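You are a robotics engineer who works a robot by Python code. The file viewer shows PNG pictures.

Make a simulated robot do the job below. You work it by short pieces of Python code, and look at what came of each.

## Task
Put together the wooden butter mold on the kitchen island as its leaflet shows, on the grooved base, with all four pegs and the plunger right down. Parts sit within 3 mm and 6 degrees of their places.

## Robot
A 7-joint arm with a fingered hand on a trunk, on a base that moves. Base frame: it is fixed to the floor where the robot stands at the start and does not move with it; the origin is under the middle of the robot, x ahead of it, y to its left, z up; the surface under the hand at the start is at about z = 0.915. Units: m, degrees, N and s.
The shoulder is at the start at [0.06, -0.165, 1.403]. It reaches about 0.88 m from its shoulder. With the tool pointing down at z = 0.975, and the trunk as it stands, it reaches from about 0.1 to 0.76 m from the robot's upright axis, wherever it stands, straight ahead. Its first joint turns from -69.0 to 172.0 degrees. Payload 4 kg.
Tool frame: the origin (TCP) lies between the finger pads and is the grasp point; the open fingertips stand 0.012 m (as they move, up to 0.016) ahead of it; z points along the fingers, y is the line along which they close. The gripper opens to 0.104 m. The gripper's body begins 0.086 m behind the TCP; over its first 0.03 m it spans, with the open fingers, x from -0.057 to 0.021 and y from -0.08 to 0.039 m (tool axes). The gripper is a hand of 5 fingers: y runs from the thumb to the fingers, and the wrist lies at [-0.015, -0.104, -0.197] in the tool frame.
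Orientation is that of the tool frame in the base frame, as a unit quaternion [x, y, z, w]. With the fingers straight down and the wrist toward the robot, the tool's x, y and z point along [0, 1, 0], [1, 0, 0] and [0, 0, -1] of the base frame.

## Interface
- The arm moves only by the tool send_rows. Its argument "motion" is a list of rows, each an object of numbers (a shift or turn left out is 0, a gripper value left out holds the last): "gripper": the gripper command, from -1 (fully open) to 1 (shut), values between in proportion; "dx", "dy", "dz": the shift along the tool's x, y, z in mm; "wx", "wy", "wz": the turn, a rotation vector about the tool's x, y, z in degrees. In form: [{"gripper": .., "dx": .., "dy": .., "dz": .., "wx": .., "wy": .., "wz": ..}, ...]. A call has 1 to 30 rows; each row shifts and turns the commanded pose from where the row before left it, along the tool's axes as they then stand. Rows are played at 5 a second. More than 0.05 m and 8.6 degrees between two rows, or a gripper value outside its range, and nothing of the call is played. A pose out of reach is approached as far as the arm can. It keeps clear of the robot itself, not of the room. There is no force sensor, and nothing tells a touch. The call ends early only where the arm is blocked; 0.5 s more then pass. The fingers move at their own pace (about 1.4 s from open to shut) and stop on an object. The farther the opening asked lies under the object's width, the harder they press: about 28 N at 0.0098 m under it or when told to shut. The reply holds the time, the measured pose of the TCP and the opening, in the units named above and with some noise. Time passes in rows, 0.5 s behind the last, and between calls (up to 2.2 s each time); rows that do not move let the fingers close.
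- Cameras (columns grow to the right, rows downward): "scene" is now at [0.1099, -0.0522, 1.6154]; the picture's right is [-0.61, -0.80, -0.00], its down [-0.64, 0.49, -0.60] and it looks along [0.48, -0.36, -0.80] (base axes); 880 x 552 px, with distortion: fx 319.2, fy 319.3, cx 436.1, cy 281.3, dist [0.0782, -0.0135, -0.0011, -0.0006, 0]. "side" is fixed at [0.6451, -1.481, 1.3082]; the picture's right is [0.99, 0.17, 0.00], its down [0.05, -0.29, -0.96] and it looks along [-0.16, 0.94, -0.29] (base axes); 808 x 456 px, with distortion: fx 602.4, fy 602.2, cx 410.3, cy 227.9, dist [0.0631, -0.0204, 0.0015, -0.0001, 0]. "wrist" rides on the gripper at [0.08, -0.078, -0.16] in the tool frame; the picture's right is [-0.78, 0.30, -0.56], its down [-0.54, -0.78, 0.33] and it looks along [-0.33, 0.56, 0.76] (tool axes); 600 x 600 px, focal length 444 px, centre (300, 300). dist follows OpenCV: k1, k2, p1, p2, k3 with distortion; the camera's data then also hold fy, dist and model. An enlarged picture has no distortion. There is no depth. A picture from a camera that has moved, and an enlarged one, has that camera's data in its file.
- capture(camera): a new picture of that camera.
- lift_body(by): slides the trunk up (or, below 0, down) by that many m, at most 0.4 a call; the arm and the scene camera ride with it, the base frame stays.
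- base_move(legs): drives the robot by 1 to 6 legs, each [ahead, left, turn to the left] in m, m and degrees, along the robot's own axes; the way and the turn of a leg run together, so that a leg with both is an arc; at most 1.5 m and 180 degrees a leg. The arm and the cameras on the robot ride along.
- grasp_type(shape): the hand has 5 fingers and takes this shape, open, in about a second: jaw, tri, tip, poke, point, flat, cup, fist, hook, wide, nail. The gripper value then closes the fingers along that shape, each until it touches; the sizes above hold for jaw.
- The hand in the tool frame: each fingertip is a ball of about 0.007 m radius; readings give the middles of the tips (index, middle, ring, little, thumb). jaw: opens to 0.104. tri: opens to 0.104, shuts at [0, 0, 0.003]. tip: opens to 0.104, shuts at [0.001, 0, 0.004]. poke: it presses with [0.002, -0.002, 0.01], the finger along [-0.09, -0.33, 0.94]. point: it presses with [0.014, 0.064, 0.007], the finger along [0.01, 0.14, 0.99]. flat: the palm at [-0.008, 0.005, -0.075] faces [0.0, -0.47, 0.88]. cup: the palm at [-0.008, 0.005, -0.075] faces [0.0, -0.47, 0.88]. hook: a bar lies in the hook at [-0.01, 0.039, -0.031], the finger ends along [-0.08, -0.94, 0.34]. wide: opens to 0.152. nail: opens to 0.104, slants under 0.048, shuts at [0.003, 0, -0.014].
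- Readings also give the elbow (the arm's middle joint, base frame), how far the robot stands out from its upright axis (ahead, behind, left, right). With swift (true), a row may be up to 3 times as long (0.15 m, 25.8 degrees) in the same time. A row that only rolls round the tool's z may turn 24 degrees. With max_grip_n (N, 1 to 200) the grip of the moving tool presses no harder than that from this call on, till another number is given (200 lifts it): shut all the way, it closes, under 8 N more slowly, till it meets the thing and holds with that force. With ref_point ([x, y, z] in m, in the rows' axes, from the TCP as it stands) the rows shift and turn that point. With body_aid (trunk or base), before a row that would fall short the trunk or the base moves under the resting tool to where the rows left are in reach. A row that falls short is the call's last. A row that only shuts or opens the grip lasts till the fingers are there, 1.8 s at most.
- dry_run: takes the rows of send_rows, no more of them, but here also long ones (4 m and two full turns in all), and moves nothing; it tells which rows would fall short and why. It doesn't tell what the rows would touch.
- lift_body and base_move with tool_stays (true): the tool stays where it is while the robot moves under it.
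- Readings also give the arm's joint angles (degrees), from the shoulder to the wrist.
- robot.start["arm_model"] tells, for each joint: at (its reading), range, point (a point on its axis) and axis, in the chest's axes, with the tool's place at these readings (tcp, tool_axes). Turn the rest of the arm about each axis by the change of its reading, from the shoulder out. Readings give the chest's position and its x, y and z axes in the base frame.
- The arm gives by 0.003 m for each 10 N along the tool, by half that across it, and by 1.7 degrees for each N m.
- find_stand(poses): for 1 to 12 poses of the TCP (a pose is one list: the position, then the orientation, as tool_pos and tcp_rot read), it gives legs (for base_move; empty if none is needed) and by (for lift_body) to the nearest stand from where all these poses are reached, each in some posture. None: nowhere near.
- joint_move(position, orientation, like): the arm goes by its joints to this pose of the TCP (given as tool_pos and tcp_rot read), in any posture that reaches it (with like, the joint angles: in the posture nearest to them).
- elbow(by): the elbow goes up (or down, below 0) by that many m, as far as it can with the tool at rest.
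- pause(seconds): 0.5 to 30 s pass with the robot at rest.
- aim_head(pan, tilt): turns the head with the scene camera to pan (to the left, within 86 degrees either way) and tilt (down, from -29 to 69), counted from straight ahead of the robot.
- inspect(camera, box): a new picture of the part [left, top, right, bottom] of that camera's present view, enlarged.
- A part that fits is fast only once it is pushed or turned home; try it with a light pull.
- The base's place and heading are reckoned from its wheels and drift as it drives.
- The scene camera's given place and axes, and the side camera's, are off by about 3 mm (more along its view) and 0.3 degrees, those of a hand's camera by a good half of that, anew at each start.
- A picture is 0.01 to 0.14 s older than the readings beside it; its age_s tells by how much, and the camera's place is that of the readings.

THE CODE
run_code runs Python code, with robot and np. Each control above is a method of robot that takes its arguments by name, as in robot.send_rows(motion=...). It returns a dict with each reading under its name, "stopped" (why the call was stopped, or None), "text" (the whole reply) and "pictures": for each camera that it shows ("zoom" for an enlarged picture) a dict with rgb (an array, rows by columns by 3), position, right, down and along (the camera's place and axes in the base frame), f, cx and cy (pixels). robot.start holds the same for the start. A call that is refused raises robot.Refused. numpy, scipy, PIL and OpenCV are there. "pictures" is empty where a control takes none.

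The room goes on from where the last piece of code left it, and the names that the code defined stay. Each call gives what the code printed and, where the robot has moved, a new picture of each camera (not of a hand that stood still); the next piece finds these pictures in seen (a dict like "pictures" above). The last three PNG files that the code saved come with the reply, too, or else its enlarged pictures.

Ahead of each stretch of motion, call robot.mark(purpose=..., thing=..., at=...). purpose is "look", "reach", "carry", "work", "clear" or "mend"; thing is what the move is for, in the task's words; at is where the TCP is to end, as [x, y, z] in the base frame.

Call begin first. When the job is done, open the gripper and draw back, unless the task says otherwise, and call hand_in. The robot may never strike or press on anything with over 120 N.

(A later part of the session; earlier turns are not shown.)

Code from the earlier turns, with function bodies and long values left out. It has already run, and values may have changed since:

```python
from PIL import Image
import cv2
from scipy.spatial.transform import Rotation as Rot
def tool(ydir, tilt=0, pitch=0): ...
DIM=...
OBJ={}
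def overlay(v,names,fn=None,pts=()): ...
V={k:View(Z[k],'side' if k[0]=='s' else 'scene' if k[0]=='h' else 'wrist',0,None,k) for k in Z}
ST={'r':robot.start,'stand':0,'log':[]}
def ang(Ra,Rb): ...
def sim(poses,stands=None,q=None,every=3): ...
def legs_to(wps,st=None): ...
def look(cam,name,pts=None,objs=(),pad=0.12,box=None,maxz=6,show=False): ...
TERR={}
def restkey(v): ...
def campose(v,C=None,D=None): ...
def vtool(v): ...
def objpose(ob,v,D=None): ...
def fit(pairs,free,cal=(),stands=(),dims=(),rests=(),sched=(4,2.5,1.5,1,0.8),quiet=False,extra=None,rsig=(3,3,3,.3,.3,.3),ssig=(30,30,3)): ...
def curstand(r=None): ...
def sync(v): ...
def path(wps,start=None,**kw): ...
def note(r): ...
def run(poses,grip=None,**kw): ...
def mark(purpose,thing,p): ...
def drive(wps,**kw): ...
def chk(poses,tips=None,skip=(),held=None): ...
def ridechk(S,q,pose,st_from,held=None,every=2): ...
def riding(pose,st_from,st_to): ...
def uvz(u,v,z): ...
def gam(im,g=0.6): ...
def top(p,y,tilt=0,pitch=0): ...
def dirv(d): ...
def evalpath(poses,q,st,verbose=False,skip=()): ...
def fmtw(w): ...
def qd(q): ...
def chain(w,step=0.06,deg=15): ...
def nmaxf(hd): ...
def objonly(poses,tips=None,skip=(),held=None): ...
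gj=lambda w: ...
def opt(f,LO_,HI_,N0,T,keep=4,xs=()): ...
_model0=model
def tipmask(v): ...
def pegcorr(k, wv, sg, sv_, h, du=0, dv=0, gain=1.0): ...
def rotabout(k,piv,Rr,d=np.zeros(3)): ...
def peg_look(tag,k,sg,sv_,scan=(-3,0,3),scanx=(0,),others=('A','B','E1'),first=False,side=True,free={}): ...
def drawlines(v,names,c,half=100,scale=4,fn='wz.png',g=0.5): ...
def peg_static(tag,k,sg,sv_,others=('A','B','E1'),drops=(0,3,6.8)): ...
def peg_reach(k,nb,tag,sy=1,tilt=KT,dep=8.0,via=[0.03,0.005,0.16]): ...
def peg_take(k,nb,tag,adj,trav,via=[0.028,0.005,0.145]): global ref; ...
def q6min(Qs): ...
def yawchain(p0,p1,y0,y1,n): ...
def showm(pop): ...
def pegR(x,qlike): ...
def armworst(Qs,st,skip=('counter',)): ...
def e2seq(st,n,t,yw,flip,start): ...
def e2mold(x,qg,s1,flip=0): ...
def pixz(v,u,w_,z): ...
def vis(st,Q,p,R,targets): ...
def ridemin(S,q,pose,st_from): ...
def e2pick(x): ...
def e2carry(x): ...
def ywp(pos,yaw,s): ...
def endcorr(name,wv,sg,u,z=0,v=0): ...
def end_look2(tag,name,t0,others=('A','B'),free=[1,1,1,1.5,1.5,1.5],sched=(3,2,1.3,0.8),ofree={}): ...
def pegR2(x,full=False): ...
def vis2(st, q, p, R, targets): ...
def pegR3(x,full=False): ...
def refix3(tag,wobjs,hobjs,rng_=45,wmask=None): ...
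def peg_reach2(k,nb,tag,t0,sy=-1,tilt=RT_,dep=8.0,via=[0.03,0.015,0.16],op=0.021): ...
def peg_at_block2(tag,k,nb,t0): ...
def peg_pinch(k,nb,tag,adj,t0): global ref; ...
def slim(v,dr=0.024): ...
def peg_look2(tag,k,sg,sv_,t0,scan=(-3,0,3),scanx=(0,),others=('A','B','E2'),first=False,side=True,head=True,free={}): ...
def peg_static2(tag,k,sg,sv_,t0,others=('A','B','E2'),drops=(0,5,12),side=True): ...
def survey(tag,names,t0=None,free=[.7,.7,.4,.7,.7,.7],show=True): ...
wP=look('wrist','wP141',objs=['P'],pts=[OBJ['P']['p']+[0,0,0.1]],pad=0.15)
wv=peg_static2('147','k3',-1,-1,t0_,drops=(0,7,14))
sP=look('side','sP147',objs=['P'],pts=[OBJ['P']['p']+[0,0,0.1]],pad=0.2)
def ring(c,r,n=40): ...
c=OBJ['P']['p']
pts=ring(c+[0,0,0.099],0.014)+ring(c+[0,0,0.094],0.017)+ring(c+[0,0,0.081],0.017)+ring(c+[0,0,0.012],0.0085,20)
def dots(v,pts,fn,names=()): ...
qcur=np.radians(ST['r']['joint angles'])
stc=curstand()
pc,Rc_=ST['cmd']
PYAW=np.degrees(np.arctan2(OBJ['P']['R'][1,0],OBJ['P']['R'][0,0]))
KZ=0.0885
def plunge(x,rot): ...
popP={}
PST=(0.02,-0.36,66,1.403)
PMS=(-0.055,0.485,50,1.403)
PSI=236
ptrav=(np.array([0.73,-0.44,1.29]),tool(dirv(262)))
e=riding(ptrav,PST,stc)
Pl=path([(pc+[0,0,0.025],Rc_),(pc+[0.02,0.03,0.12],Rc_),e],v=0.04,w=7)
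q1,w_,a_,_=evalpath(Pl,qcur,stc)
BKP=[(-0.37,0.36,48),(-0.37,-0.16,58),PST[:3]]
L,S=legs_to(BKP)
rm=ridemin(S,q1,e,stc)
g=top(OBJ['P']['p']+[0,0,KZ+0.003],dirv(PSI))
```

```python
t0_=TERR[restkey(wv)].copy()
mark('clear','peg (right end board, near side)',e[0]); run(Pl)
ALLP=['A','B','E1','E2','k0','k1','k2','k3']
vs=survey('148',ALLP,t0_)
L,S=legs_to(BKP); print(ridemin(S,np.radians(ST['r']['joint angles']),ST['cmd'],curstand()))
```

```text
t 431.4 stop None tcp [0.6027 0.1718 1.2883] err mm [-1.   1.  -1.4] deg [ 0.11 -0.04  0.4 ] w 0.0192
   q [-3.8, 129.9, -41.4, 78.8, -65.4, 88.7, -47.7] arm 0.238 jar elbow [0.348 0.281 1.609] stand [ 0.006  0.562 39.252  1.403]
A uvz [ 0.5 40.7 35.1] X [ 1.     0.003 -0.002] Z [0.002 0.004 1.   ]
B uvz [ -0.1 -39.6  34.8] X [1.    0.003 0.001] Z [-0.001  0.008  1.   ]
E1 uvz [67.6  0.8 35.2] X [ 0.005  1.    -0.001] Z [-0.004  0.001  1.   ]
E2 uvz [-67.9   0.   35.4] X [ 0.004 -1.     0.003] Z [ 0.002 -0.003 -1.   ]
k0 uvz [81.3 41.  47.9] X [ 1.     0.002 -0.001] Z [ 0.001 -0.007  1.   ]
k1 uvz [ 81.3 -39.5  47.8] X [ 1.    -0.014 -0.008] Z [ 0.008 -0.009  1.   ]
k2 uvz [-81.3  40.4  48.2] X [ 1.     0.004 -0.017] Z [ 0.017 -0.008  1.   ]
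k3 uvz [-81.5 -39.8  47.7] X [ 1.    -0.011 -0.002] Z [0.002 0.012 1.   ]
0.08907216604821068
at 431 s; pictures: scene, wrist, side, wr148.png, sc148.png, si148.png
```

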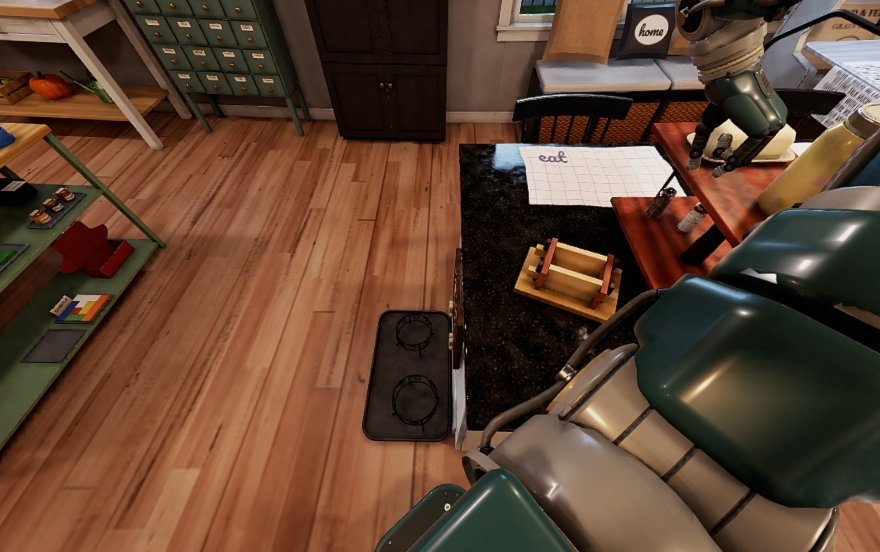

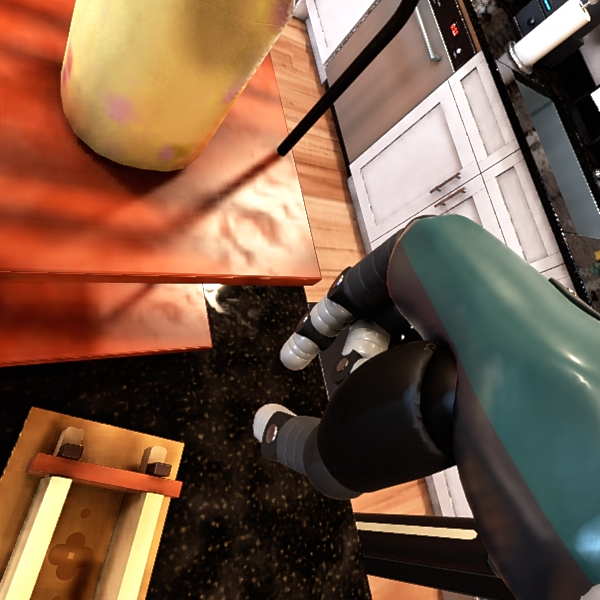

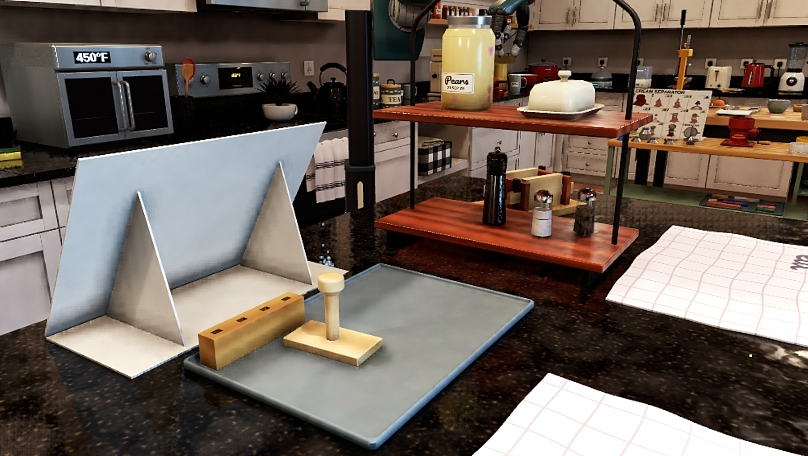

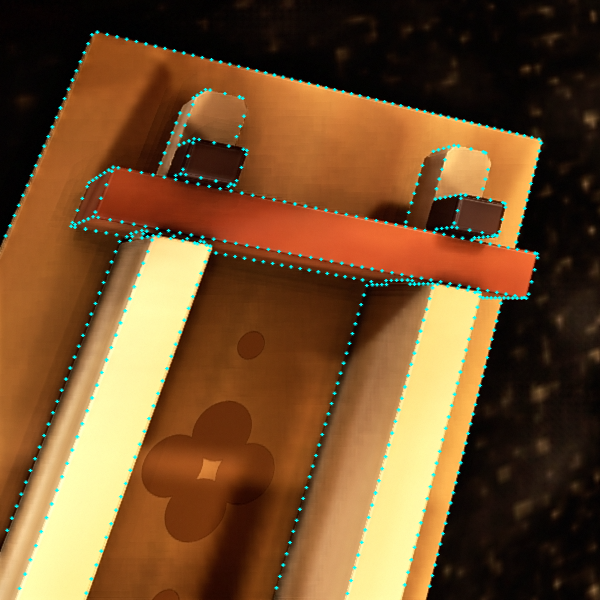

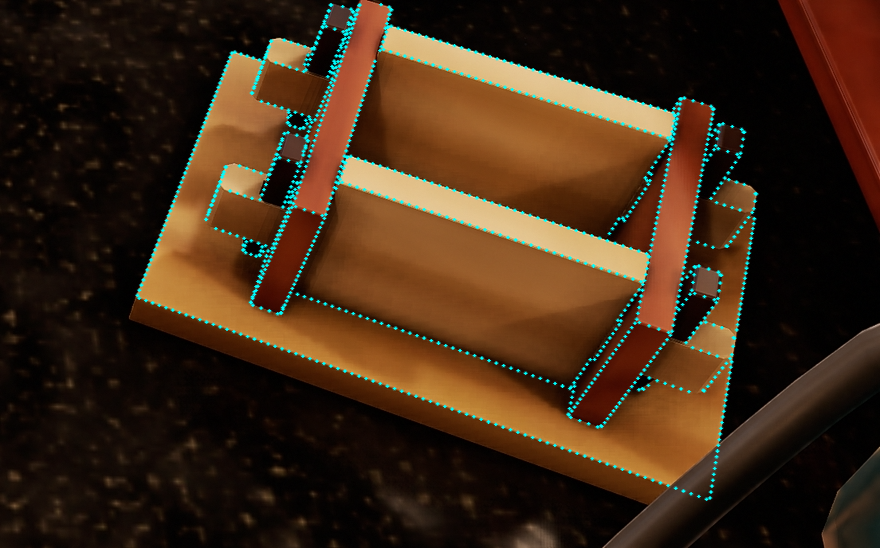

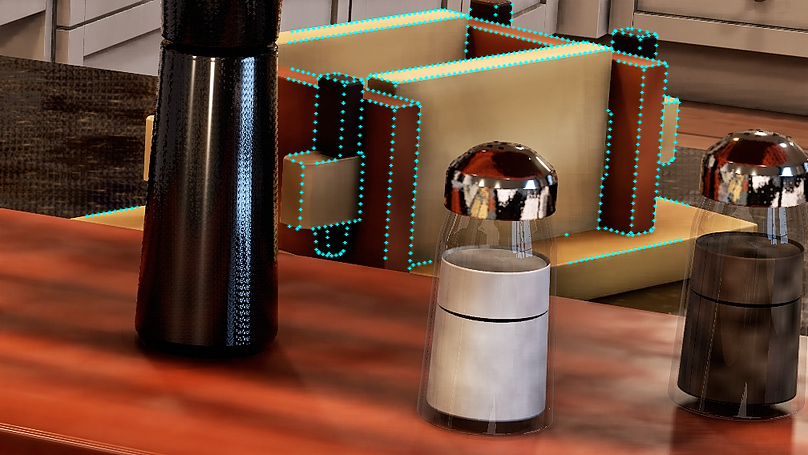

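```python
import inspect as _insp
import types
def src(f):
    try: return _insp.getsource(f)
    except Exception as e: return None
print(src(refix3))
import dis
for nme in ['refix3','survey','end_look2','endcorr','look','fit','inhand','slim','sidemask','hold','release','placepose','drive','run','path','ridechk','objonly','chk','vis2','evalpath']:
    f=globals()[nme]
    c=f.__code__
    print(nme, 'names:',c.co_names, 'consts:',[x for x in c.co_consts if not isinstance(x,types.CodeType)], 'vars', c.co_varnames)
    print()
```

```text
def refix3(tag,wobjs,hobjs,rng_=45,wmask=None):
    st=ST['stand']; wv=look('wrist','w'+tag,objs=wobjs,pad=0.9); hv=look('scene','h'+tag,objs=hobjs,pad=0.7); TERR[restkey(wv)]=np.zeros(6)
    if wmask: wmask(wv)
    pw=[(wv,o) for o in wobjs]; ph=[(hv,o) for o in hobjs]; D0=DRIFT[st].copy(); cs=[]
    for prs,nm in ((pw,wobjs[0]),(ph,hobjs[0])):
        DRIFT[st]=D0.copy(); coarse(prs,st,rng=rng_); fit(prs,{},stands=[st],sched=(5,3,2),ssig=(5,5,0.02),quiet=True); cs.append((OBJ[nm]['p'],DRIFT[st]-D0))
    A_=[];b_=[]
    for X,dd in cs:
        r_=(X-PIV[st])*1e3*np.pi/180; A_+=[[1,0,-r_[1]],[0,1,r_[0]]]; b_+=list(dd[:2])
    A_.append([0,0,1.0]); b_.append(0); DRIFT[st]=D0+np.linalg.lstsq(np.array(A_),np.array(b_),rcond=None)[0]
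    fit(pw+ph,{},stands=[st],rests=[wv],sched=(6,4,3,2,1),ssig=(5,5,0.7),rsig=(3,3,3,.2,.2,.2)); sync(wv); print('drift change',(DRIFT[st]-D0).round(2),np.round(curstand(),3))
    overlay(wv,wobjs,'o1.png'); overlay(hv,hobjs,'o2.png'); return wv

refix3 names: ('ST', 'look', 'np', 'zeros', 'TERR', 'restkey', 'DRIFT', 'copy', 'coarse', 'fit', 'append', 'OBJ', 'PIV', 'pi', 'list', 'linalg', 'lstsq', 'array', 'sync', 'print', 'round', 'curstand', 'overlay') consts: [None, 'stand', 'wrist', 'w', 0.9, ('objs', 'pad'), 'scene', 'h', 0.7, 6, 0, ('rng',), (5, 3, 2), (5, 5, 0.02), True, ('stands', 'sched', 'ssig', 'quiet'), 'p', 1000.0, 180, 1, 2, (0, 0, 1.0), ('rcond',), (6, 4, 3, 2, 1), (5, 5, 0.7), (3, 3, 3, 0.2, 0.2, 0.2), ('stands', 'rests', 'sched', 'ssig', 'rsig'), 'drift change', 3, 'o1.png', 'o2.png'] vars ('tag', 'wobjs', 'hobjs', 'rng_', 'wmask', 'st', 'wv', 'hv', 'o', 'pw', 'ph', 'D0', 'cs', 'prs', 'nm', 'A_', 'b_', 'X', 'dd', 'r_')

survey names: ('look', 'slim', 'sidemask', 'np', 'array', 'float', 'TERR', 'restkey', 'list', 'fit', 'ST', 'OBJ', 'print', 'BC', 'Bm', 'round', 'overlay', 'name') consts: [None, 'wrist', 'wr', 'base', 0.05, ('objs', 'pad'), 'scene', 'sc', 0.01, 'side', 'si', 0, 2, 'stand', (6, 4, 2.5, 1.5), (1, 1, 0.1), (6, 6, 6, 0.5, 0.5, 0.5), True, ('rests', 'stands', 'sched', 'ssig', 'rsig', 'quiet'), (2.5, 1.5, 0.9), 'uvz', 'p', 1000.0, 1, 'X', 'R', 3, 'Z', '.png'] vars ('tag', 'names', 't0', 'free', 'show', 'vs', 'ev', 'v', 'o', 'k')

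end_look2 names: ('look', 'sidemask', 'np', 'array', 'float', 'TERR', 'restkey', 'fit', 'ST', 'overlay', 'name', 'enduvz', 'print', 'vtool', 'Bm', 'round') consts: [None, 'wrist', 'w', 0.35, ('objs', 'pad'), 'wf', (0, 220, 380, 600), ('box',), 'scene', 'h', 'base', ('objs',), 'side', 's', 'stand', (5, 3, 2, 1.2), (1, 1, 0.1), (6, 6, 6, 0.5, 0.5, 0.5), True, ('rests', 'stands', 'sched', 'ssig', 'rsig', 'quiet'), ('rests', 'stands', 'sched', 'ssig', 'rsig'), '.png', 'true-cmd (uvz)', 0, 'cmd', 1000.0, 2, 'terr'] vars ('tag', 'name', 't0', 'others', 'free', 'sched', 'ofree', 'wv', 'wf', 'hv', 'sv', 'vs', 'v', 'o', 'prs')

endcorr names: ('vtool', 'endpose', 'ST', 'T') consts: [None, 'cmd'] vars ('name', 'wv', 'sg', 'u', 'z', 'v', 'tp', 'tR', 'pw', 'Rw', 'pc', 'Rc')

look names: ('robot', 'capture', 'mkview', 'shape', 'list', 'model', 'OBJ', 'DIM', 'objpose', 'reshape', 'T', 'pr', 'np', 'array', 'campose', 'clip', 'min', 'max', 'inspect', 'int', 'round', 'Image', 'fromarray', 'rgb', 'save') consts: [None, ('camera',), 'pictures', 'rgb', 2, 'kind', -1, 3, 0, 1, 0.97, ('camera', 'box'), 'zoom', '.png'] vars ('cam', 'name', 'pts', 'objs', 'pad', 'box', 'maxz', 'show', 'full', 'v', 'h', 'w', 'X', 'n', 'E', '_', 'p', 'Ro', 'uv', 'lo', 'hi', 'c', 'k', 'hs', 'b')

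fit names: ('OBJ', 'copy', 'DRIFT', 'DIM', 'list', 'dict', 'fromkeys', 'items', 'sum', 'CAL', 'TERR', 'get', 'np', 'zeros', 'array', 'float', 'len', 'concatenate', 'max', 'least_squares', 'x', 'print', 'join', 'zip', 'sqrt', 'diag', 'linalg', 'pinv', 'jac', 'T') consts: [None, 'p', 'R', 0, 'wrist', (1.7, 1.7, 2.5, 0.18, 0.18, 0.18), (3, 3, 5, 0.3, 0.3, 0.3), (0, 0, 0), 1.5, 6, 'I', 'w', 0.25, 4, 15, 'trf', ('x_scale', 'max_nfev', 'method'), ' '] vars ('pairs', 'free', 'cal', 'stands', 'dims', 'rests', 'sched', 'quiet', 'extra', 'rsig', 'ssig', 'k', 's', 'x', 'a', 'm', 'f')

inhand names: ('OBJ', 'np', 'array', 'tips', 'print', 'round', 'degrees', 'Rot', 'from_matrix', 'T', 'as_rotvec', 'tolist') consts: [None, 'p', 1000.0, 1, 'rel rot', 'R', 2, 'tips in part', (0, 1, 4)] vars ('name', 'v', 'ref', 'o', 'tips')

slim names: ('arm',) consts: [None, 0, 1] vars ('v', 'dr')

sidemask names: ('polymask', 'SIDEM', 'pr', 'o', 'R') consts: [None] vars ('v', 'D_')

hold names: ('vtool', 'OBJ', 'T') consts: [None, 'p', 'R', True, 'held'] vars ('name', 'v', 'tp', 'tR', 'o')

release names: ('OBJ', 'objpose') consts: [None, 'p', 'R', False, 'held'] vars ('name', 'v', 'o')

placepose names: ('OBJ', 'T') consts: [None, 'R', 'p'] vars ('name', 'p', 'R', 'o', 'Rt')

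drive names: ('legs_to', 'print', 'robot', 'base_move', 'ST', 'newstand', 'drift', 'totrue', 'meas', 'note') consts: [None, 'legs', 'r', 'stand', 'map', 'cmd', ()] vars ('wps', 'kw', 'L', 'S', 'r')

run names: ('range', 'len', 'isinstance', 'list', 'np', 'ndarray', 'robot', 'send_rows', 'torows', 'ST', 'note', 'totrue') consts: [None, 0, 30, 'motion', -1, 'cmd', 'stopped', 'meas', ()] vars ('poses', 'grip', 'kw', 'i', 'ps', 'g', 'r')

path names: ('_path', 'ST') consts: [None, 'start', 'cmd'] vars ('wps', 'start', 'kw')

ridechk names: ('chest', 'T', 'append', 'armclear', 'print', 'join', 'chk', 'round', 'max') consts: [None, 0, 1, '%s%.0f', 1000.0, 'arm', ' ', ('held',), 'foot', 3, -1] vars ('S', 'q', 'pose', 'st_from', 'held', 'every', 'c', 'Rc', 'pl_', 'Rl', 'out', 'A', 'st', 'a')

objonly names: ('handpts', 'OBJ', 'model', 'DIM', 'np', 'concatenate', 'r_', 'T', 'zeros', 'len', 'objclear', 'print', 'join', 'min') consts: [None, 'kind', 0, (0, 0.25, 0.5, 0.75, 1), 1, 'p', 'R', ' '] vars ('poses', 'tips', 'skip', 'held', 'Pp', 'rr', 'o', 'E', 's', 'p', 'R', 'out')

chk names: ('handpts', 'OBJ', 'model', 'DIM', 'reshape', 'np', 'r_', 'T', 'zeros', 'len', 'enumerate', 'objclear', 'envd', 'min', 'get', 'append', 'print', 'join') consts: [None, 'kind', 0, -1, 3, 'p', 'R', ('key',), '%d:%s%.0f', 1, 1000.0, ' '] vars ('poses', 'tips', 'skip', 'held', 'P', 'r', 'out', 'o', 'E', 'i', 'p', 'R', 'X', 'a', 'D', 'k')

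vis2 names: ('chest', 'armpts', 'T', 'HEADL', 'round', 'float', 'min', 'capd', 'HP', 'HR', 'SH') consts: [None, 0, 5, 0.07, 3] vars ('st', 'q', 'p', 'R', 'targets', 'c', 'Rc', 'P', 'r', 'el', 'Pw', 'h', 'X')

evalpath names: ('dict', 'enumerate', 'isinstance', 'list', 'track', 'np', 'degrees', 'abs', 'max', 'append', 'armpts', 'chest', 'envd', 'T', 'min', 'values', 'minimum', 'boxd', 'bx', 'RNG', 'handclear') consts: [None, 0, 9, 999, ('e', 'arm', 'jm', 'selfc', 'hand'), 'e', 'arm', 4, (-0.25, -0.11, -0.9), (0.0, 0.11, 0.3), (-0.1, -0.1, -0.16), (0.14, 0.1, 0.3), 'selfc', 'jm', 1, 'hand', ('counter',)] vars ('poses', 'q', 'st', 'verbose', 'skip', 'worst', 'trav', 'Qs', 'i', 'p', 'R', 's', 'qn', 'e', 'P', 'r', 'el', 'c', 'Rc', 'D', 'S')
at 431 s; pictures: none, as the robot has not moved
```

```python
print(BKP,PST,PMS,KZ,PYAW)
q=np.radians(ST['r']['joint angles']); st0=curstand()
L,S=legs_to(BKP); print(L)
pe=ridechk(S,q,ST['cmd'],st0)
print(pe[0],np.degrees(np.arctan2(pe[1][1,1],pe[1][0,1])))
stE=S[-1]; print(stE)
G=top(OBJ['P']['p']+[0,0,KZ+0.003],dirv(236))
Gu=(G[0]+[0,0,0.12],G[1])
ps=path([Gu,G],start=pe)
q2,w_,tr,Qs=evalpath(ps,q,stE); print(fmtw(w_),np.degrees(q2).round())
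chk(ps,tips=[[0.006, 0.059, 0.003], [-0.011, 0.059, 0.004], [-0.028, 0.06, 0], [-0.043, 0.057, -0.019], [0, -0.06, 0.002]],skip=('P',))
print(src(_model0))
```

```text
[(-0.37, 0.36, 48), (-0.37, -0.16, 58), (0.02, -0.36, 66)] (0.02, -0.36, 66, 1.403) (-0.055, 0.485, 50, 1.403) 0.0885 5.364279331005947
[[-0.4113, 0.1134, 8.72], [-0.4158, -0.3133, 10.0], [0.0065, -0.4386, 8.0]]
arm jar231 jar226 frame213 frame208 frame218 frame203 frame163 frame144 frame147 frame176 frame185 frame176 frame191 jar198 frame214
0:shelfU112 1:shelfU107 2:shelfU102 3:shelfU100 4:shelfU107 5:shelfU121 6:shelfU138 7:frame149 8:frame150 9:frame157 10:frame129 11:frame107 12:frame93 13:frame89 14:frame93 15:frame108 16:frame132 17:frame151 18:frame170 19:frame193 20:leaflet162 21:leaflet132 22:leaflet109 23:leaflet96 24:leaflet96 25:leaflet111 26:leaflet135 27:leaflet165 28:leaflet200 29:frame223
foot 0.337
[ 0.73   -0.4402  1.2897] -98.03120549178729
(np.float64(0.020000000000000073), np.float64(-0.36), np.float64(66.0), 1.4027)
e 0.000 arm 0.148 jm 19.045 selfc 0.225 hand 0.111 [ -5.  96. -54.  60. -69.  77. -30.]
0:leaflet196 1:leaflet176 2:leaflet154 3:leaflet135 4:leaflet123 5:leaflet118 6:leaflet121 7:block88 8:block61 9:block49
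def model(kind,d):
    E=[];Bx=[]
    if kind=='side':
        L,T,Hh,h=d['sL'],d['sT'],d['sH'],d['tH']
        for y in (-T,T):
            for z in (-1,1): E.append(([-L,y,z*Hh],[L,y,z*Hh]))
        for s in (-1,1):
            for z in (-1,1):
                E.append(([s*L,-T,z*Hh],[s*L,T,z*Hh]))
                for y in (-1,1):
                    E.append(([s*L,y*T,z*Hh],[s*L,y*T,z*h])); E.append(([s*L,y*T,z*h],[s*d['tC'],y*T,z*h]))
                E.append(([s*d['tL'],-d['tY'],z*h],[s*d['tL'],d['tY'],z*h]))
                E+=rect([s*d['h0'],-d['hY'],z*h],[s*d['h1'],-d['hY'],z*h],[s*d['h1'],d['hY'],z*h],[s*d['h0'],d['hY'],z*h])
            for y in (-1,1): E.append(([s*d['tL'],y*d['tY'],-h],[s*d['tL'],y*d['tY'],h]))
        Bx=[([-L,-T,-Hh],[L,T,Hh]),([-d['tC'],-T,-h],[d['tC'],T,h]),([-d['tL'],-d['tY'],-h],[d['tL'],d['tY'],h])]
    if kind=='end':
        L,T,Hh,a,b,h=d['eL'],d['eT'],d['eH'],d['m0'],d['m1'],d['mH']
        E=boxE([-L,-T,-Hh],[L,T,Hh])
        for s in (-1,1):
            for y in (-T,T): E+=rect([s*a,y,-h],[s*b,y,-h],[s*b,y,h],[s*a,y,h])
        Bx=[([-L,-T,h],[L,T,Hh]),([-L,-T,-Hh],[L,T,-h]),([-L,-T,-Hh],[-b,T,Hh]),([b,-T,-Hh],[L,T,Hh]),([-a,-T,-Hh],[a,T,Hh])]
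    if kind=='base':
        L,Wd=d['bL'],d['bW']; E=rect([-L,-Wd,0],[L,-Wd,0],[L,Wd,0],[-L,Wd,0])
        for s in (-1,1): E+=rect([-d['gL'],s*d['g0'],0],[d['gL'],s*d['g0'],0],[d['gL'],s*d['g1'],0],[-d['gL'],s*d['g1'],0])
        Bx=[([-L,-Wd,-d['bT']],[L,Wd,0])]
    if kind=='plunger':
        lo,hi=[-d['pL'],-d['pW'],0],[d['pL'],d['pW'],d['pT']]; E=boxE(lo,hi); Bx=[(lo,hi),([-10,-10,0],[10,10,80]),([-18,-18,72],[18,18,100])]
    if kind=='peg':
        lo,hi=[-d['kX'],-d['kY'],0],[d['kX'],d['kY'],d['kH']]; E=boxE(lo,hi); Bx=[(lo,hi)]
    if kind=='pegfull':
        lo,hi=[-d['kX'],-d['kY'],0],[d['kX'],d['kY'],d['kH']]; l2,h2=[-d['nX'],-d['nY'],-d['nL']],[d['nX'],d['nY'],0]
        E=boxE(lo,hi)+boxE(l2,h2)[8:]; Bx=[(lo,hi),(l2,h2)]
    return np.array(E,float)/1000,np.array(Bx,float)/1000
at 431 s; pictures: none, as the robot has not moved
```

```python
mark('reach','plunger',OBJ['P']['p']+[0,0,KZ+0.003])
r=drive(BKP)
r=robot.grasp_type(shape='tri'); note(r)
print(r['fingertips'])
wv=refix3('P0',['P'],['base','B','E1','E2'])
```

```text
legs [[-0.4113, 0.1134, 8.72], [-0.4158, -0.3133, 10.0], [0.0065, -0.4386, 8.0]]
t 440.5 stop None tcp [ 0.729  -0.4187  1.2899] err mm [0. 0. 0.] deg [0. 0. 0.] w 0.0192
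   q [-4.3, 130.7, -41.8, 79.2, -64.6, 88.0, -47.6] arm 0.200 frame elbow [ 0.451 -0.438  1.612] stand [ 0.018 -0.353 67.184  1.402]
t 441.4 stop None tcp [ 0.7281 -0.4177  1.2895] err mm [-0.9  1.  -0.4] deg [ 0.    0.   -0.03] w 0.0944
   q [-4.4, 130.5, -41.8, 78.9, -64.7, 88.0, -47.7] arm 0.200 frame elbow [ 0.451 -0.438  1.612] stand [ 0.018 -0.353 67.184  1.403]
[[0.0055, 0.0572, 0.0033], [-0.0074, 0.0527, 0.0049], [-0.0257, -0.008, -0.0555], [-0.0373, -0.0082, -0.062], [0.0006, -0.0581, 0.0021]]
wP0/P:161,0.14 hP0/base:90,0.11 hP0/B:74,0.36 hP0/E1:88,0.19 hP0/E2:70,0.15
sync [ 0.7245 -0.4369  1.288 ] terr [-2.93 -3.36 -1.43 -0.08 -0.01 -0.12]
drift change [ 0.66 -2.52 -1.07] [ 0.018 -0.355 66.111  1.403]
at 441 s; pictures: scene, wrist, side, o1.png, o2.png
```

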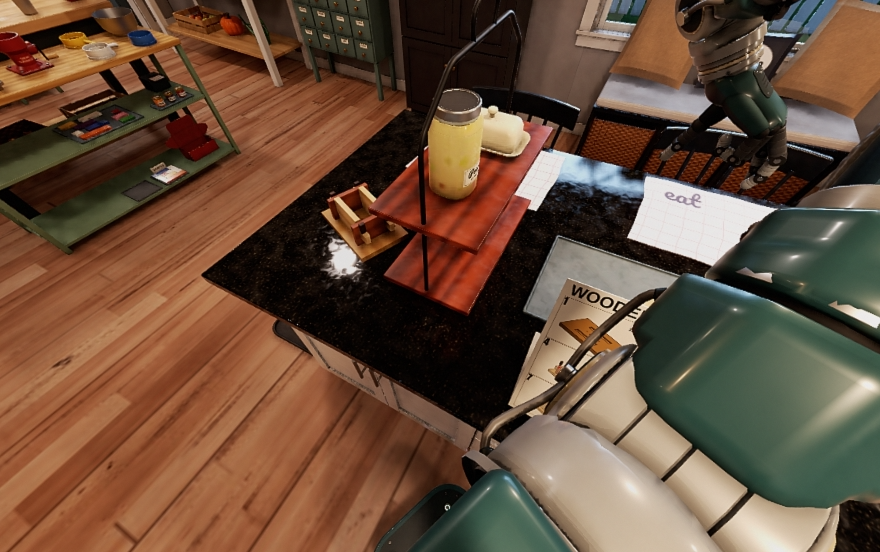

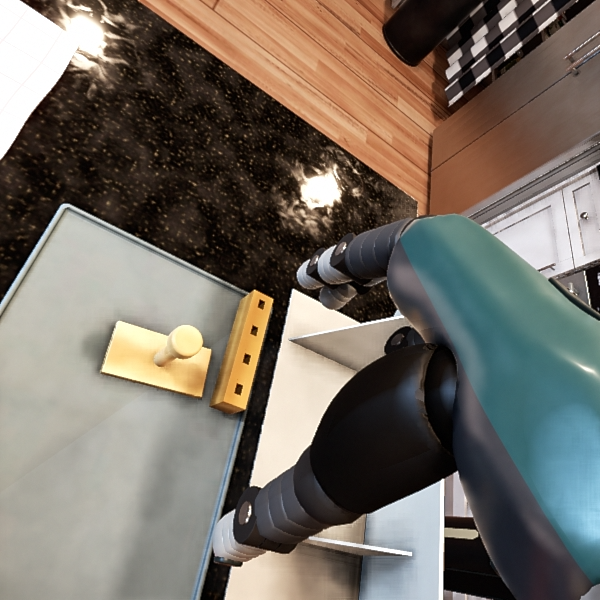

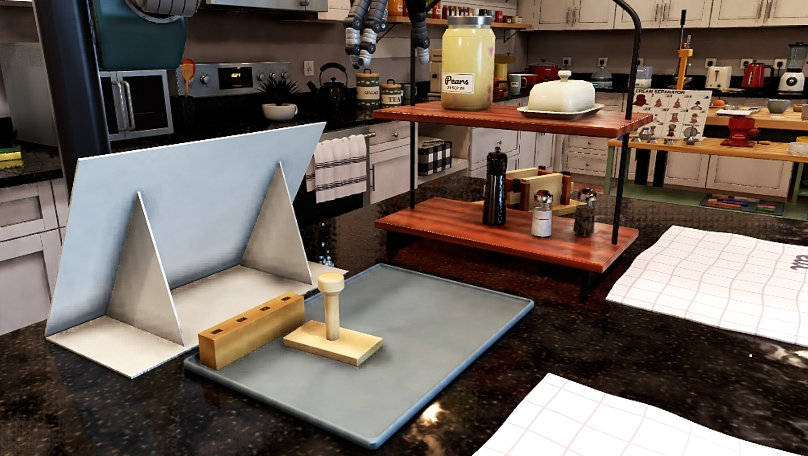

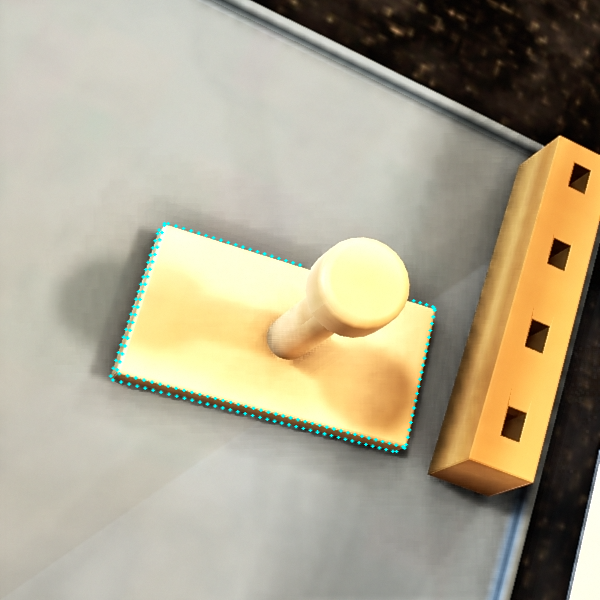

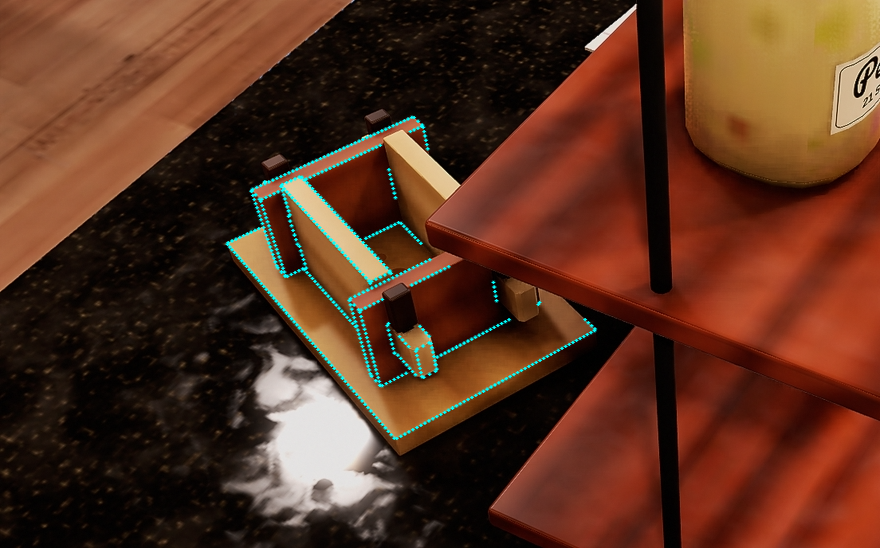

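```python
PSI=236
G=top(OBJ['P']['p']+[0,0,KZ+0.003],dirv(PSI))
G30=(G[0]+[0,0,0.032],G[1]); Gu=(G[0]+[0,0,0.13],G[1])
ps=path([Gu,G30],v=0.04,w=7)
q=np.radians(ST['r']['joint angles']); q2,w_,tr,Qs=evalpath(ps,q,curstand()); print(len(ps),fmtw(w_),np.degrees(q2).round())
chk(ps,skip=())
t_prev=TERR[restkey(wv)].copy()
mark('reach','plunger',G[0])
gs=list(np.interp(np.arange(len(ps)),[0,len(ps)-1],[gj(0.094),gj(0.062)]))
r=run(ps,gs); print(r['fingertips'])
wv=look('wrist','wP1',objs=['P'],pad=0.5); sv=look('side','sP1',objs=['P'],pad=1.6)
TERR[restkey(wv)]=t_prev.copy()
s=fit([(wv,'P'),(sv,'P')],{},rests=[wv],sched=(5,3,2,1),rsig=(6,6,3,.3,.3,.3))
print(TERR[restkey(wv)].round(2),s.round(2))
P0=OBJ['P']['p']
pts=ring(P0+[0,0,0.097],0.017)+ring(P0+[0,0,0.0835],0.017)
dots(wv,pts,'a.png',['P']); dots(sv,pts,'b.png',['P'])
tp,tR=vtool(wv); print('tool-knob',(tR.T@(P0+[0,0,KZ]-tp)*1e3).round(1))
```

```text
9 e 0.000 arm 0.170 jm 18.181 selfc 0.223 hand 0.111 [ -4. 101. -57.  63. -65.  77. -31.]
0:leaflet211 1:leaflet194 2:leaflet175 3:leaflet161 4:P135 5:P98 6:P60 7:P35 8:P26
t 443.7 stop None tcp [ 0.7018 -0.5499  1.0464] err mm [-1.3 -2.3 -0.2] deg [-0.32  0.08 -0.19] w 0.0656
   q [-5.3, 102.2, -56.3, 64.6, -64.7, 76.8, -30.2] arm 0.172 leaflet elbow [ 0.507 -0.489  1.457] stand [ 0.018 -0.355 66.111  1.403]
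[[0.0088, 0.0378, 0.0038], [-0.0096, 0.0377, 0.0044], [-0.0249, -0.0079, -0.0553], [-0.0361, -0.0082, -0.0623], [-0.0007, -0.0406, 0.0025]]
wP1/P:109,0.04 sP1/P:142,0.14
[-2.4  -2.08  3.07 -0.01 -0.07 -0.03] [0.58 0.62 0.67 0.29 0.28 0.12]
tool-knob [-0.1 -1.1 39.2]
at 444 s; pictures: scene, wrist, side, a.png, b.png
```

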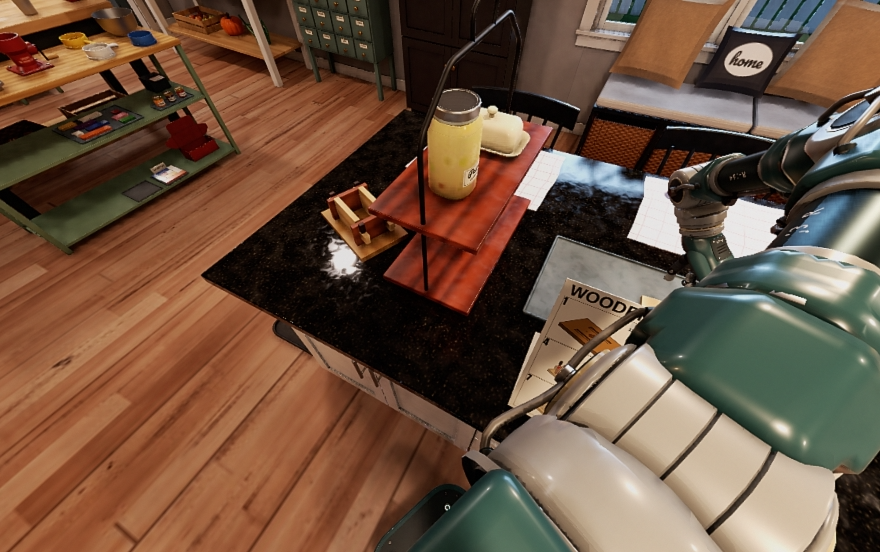

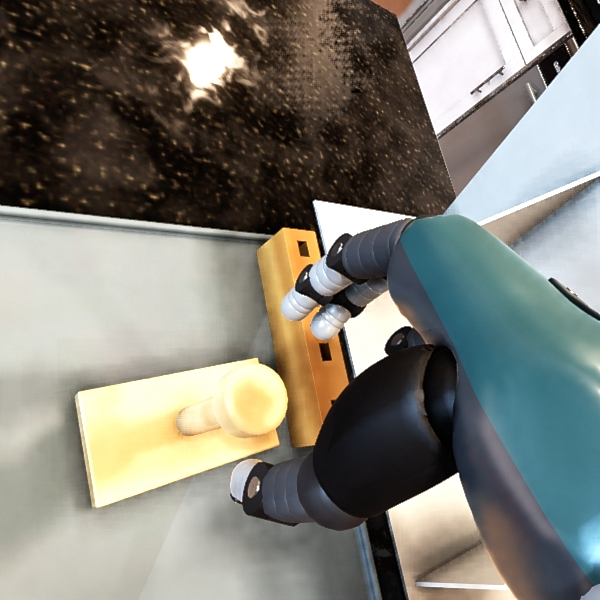

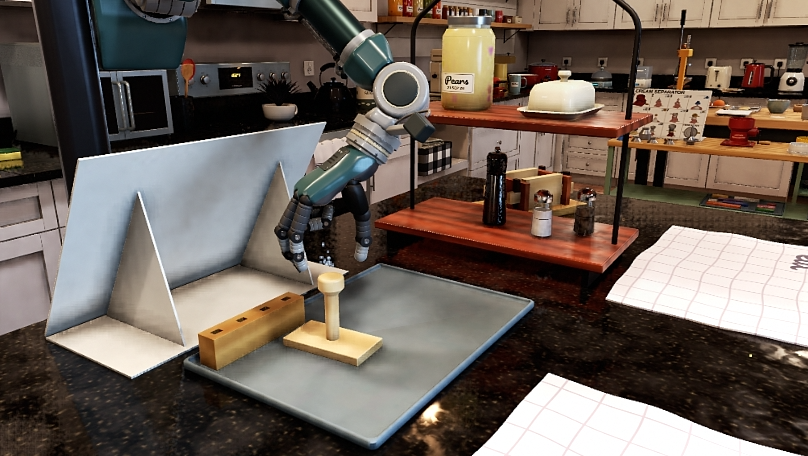

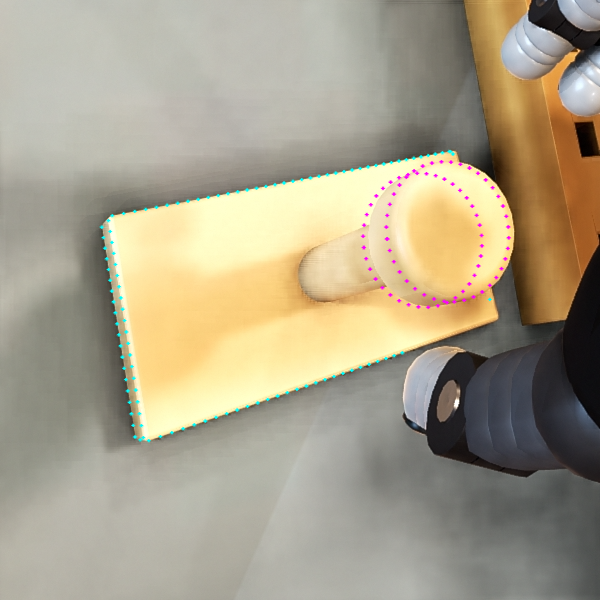

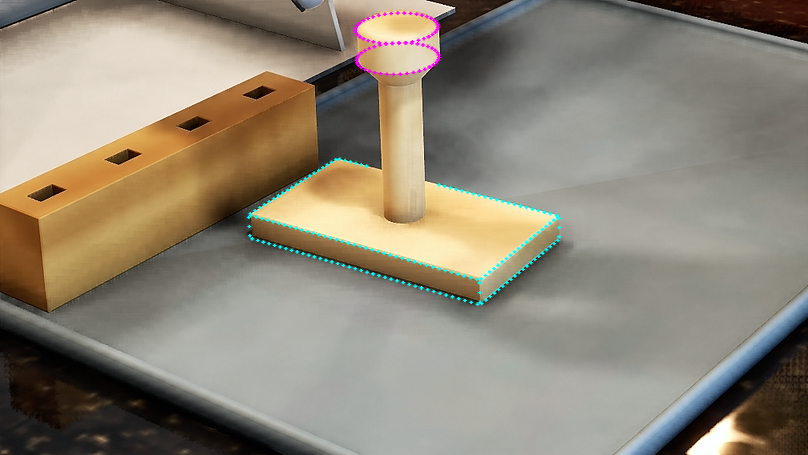

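```python
tp,tR=vtool(wv); tips=np.array(ST['r']['fingertips'])[[0,1,4]]
X=[tp+tR@t for t in tips]
sv=look('side','sP1',pts=X+[P0+[0,0,0.07]],pad=1.0)
def ball(v,c,r,n=30):
    d=c-v.o; d/=np.linalg.norm(d); a=np.cross(d,[0,0,1.]); a/=np.linalg.norm(a); b=np.cross(d,a)
    return [c+r*(a*np.cos(t)+b*np.sin(t)) for t in np.linspace(0,6.283,n)]
pts=ring(P0+[0,0,0.097],0.017)+ring(P0+[0,0,0.0835],0.017)
for x in X: pts+=ball(sv,x,0.007)
dots(sv,pts,'a.png')
wz=look('wrist','wP1z',pts=X+[P0+[0,0,0.09]],pad=0.5)
pts=[]
for x in X: pts+=ball(wz,x,0.007)
dots(wz,pts,'b.png')
Image.fromarray(gam(wv.rgb) if False else (255*(wv.rgb/255.)**3).astype(np.uint8)).save('c.png')
```

```text
at 444 s; pictures: a.png, b.png, c.png
```

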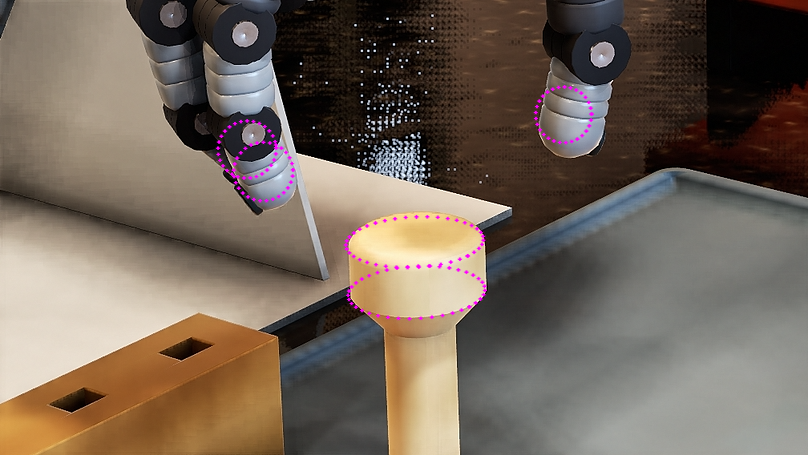

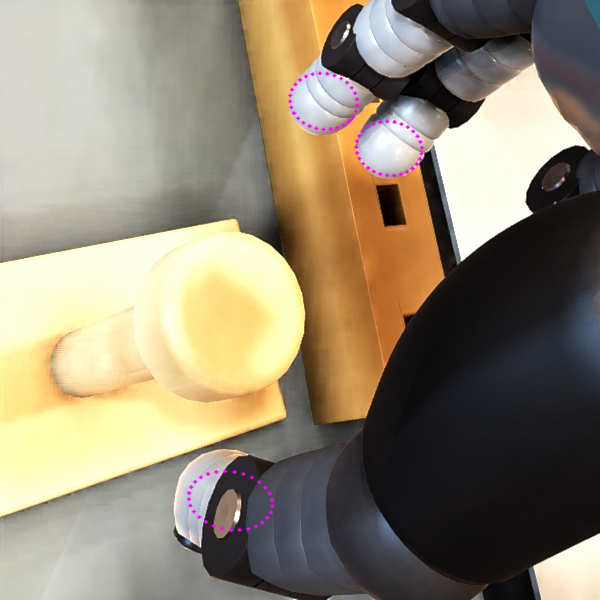

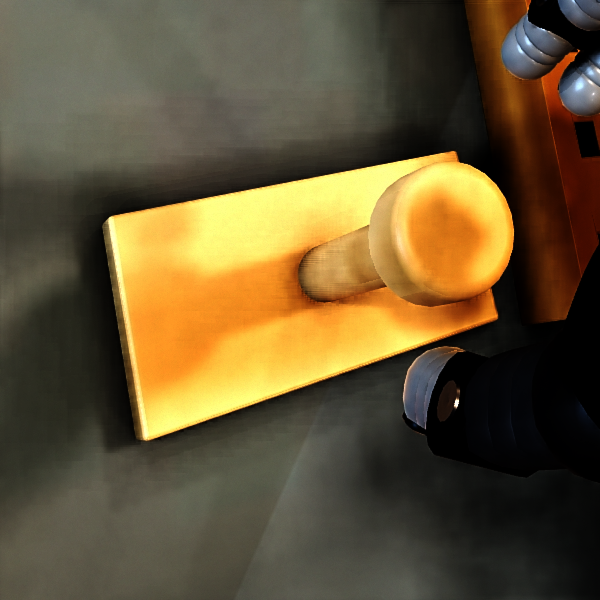

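```python
sv=look('side','sP1',objs=['P'],pad=0.1)
d0={k:DIM[k] for k in ('pL','pW','pT')}
k_=restkey(wv)
s=fit([(wv,'P'),(sv,'P')],{},rests=[wv],dims=['pL','pW','pT'],sched=(2,1,0.7),rsig=(6,6,3,.3,.3,.3),extra=lambda:np.array([(TERR[k_][2]-1.0)/0.3]))
print(TERR[k_].round(2),s.round(2),{k:round(DIM[k],2) for k in d0})
tp,tR=vtool(wv); print('tool-knob',(tR.T@(P0+[0,0,KZ]-tp)*1e3).round(1))
pts=ring(P0+[0,0,0.097],0.017)+ring(P0+[0,0,0.0835],0.017)
dots(wv,pts,'a.png',['P'])
Rp=OBJ['P']['R']
c1=look('wrist','c1',pts=[P0+Rp@[0.0585,0.031,0],P0+Rp@[0.0585,0.0,0.012],P0+Rp@[0.04,0.031,0.012]],pad=0.4); Image.fromarray((255*(c1.rgb/255.)**2).astype(np.uint8)).save('b.png')
Image.fromarray(sv.rgb).save('c.png')
```

```text
wP1/P:109,0.05 sP1/P:170,0.13
[-2.78 -2.18  1.03 -0.01 -0.08 -0.02] [0.16 0.07 0.1  0.58 0.61 0.29 0.29 0.28 0.12] {'pL': np.float64(58.49), 'pW': np.float64(30.99), 'pT': np.float64(10.99)}
tool-knob [ 0.2 -1.4 37.1]
at 444 s; pictures: a.png, b.png, c.png
```

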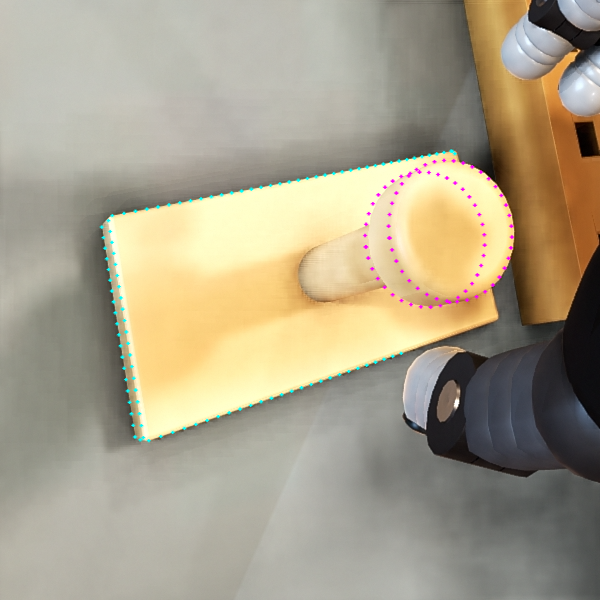

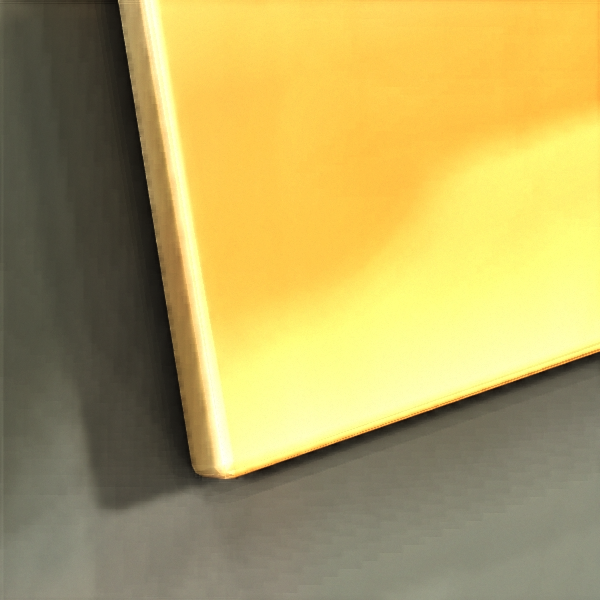

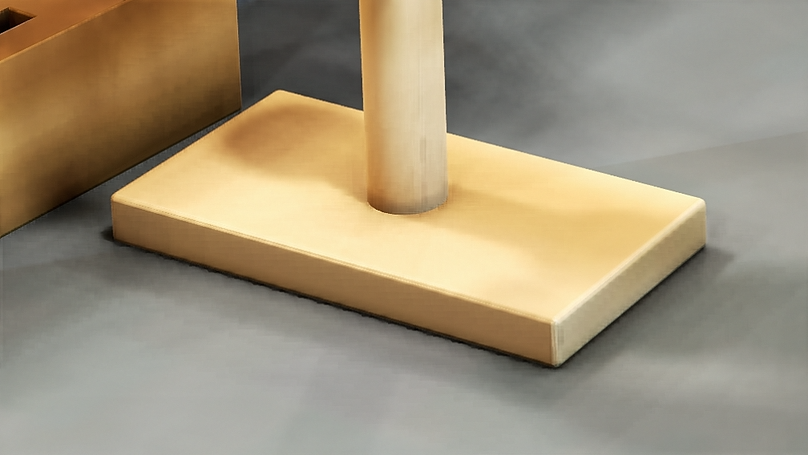

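```python
tp,tR=vtool(wv); pc,Rc=ST['cmd']
kn=P0+[0,0,0.0895]
Rw=tool(dirv(PSI)); pw=kn-Rw@np.array([-0.0005,-0.0004,0.0033])
tg=(pc+(pw-tp),Rw@tR.T@Rc); print('move',((tg[0]-pc)*1e3).round(1),ang(tg[1],Rc))
ps=path([tg],v=0.014,w=3); print(len(ps))
t_prev=TERR[restkey(wv)].copy()
mark('reach','plunger',tg[0])
gs=list(np.interp(np.arange(len(ps)),[0,len(ps)-1],[gj(0.060),gj(0.050)]))
r=run(ps+[ps[-1]],gs+[1.0],max_grip_n=22); print(r['fingertips'])
wv=look('wrist','wP2',objs=['P'],pad=0.5); sv=look('side','sP2',objs=['P'],pts=[P0+[0,0,0.13]],pad=0.3)
TERR[restkey(wv)]=t_prev.copy(); k_=restkey(wv)
pP0,RP0=OBJ['P']['p'].copy(),OBJ['P']['R'].copy()
s=fit([(wv,'P'),(sv,'P')],{'P':[1,1,0.5,1,1,2]},rests=[wv],sched=(4,3,2,1),rsig=(6,6,6,.3,.3,.3),extra=lambda:(TERR[k_][:3]-t_prev[:3])/0.7)
print(TERR[k_].round(2),((OBJ['P']['p']-pP0)*1e3).round(2),np.degrees(Rot.from_matrix(OBJ['P']['R']@RP0.T).as_rotvec()).round(2))
def knobpts(v):
    p,R=objpose(OBJ['P'],v); return [p+R@x for x in ring(np.array([0,0,0.097]),0.017)+ring(np.array([0,0,0.0835]),0.017)]
dots(wv,knobpts(wv),'a.png',['P']); dots(sv,knobpts(sv),'b.png',['P'])
```

```text
move [  1.1   0.2 -32.8] 0.26196862154940415
4
t 446.3 stop None tcp [ 0.7036 -0.5481  1.013 ] err mm [-0.6 -0.8 -0.7] deg [ 0.26  0.07 -0.28] w 0.0285
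   q [-5.8, 96.9, -53.9, 60.6, -67.8, 76.6, -30.0] arm 0.152 leaflet elbow [ 0.509 -0.493  1.426] stand [ 0.018 -0.355 66.111  1.403]
[[0.009, 0.0172, 0.0039], [-0.0084, 0.0185, 0.0034], [-0.025, -0.0071, -0.056], [-0.0371, -0.0079, -0.0618], [0.0006, -0.0242, 0.0032]]
wP2/P:98,0.07 sP2/P:141,0.10
[-3.25 -2.91  1.59 -0.2  -0.01 -0.01] [1.44 2.77 0.09] [0.12 0.03 0.46]
at 446 s; pictures: scene, wrist, side, a.png, b.png
```

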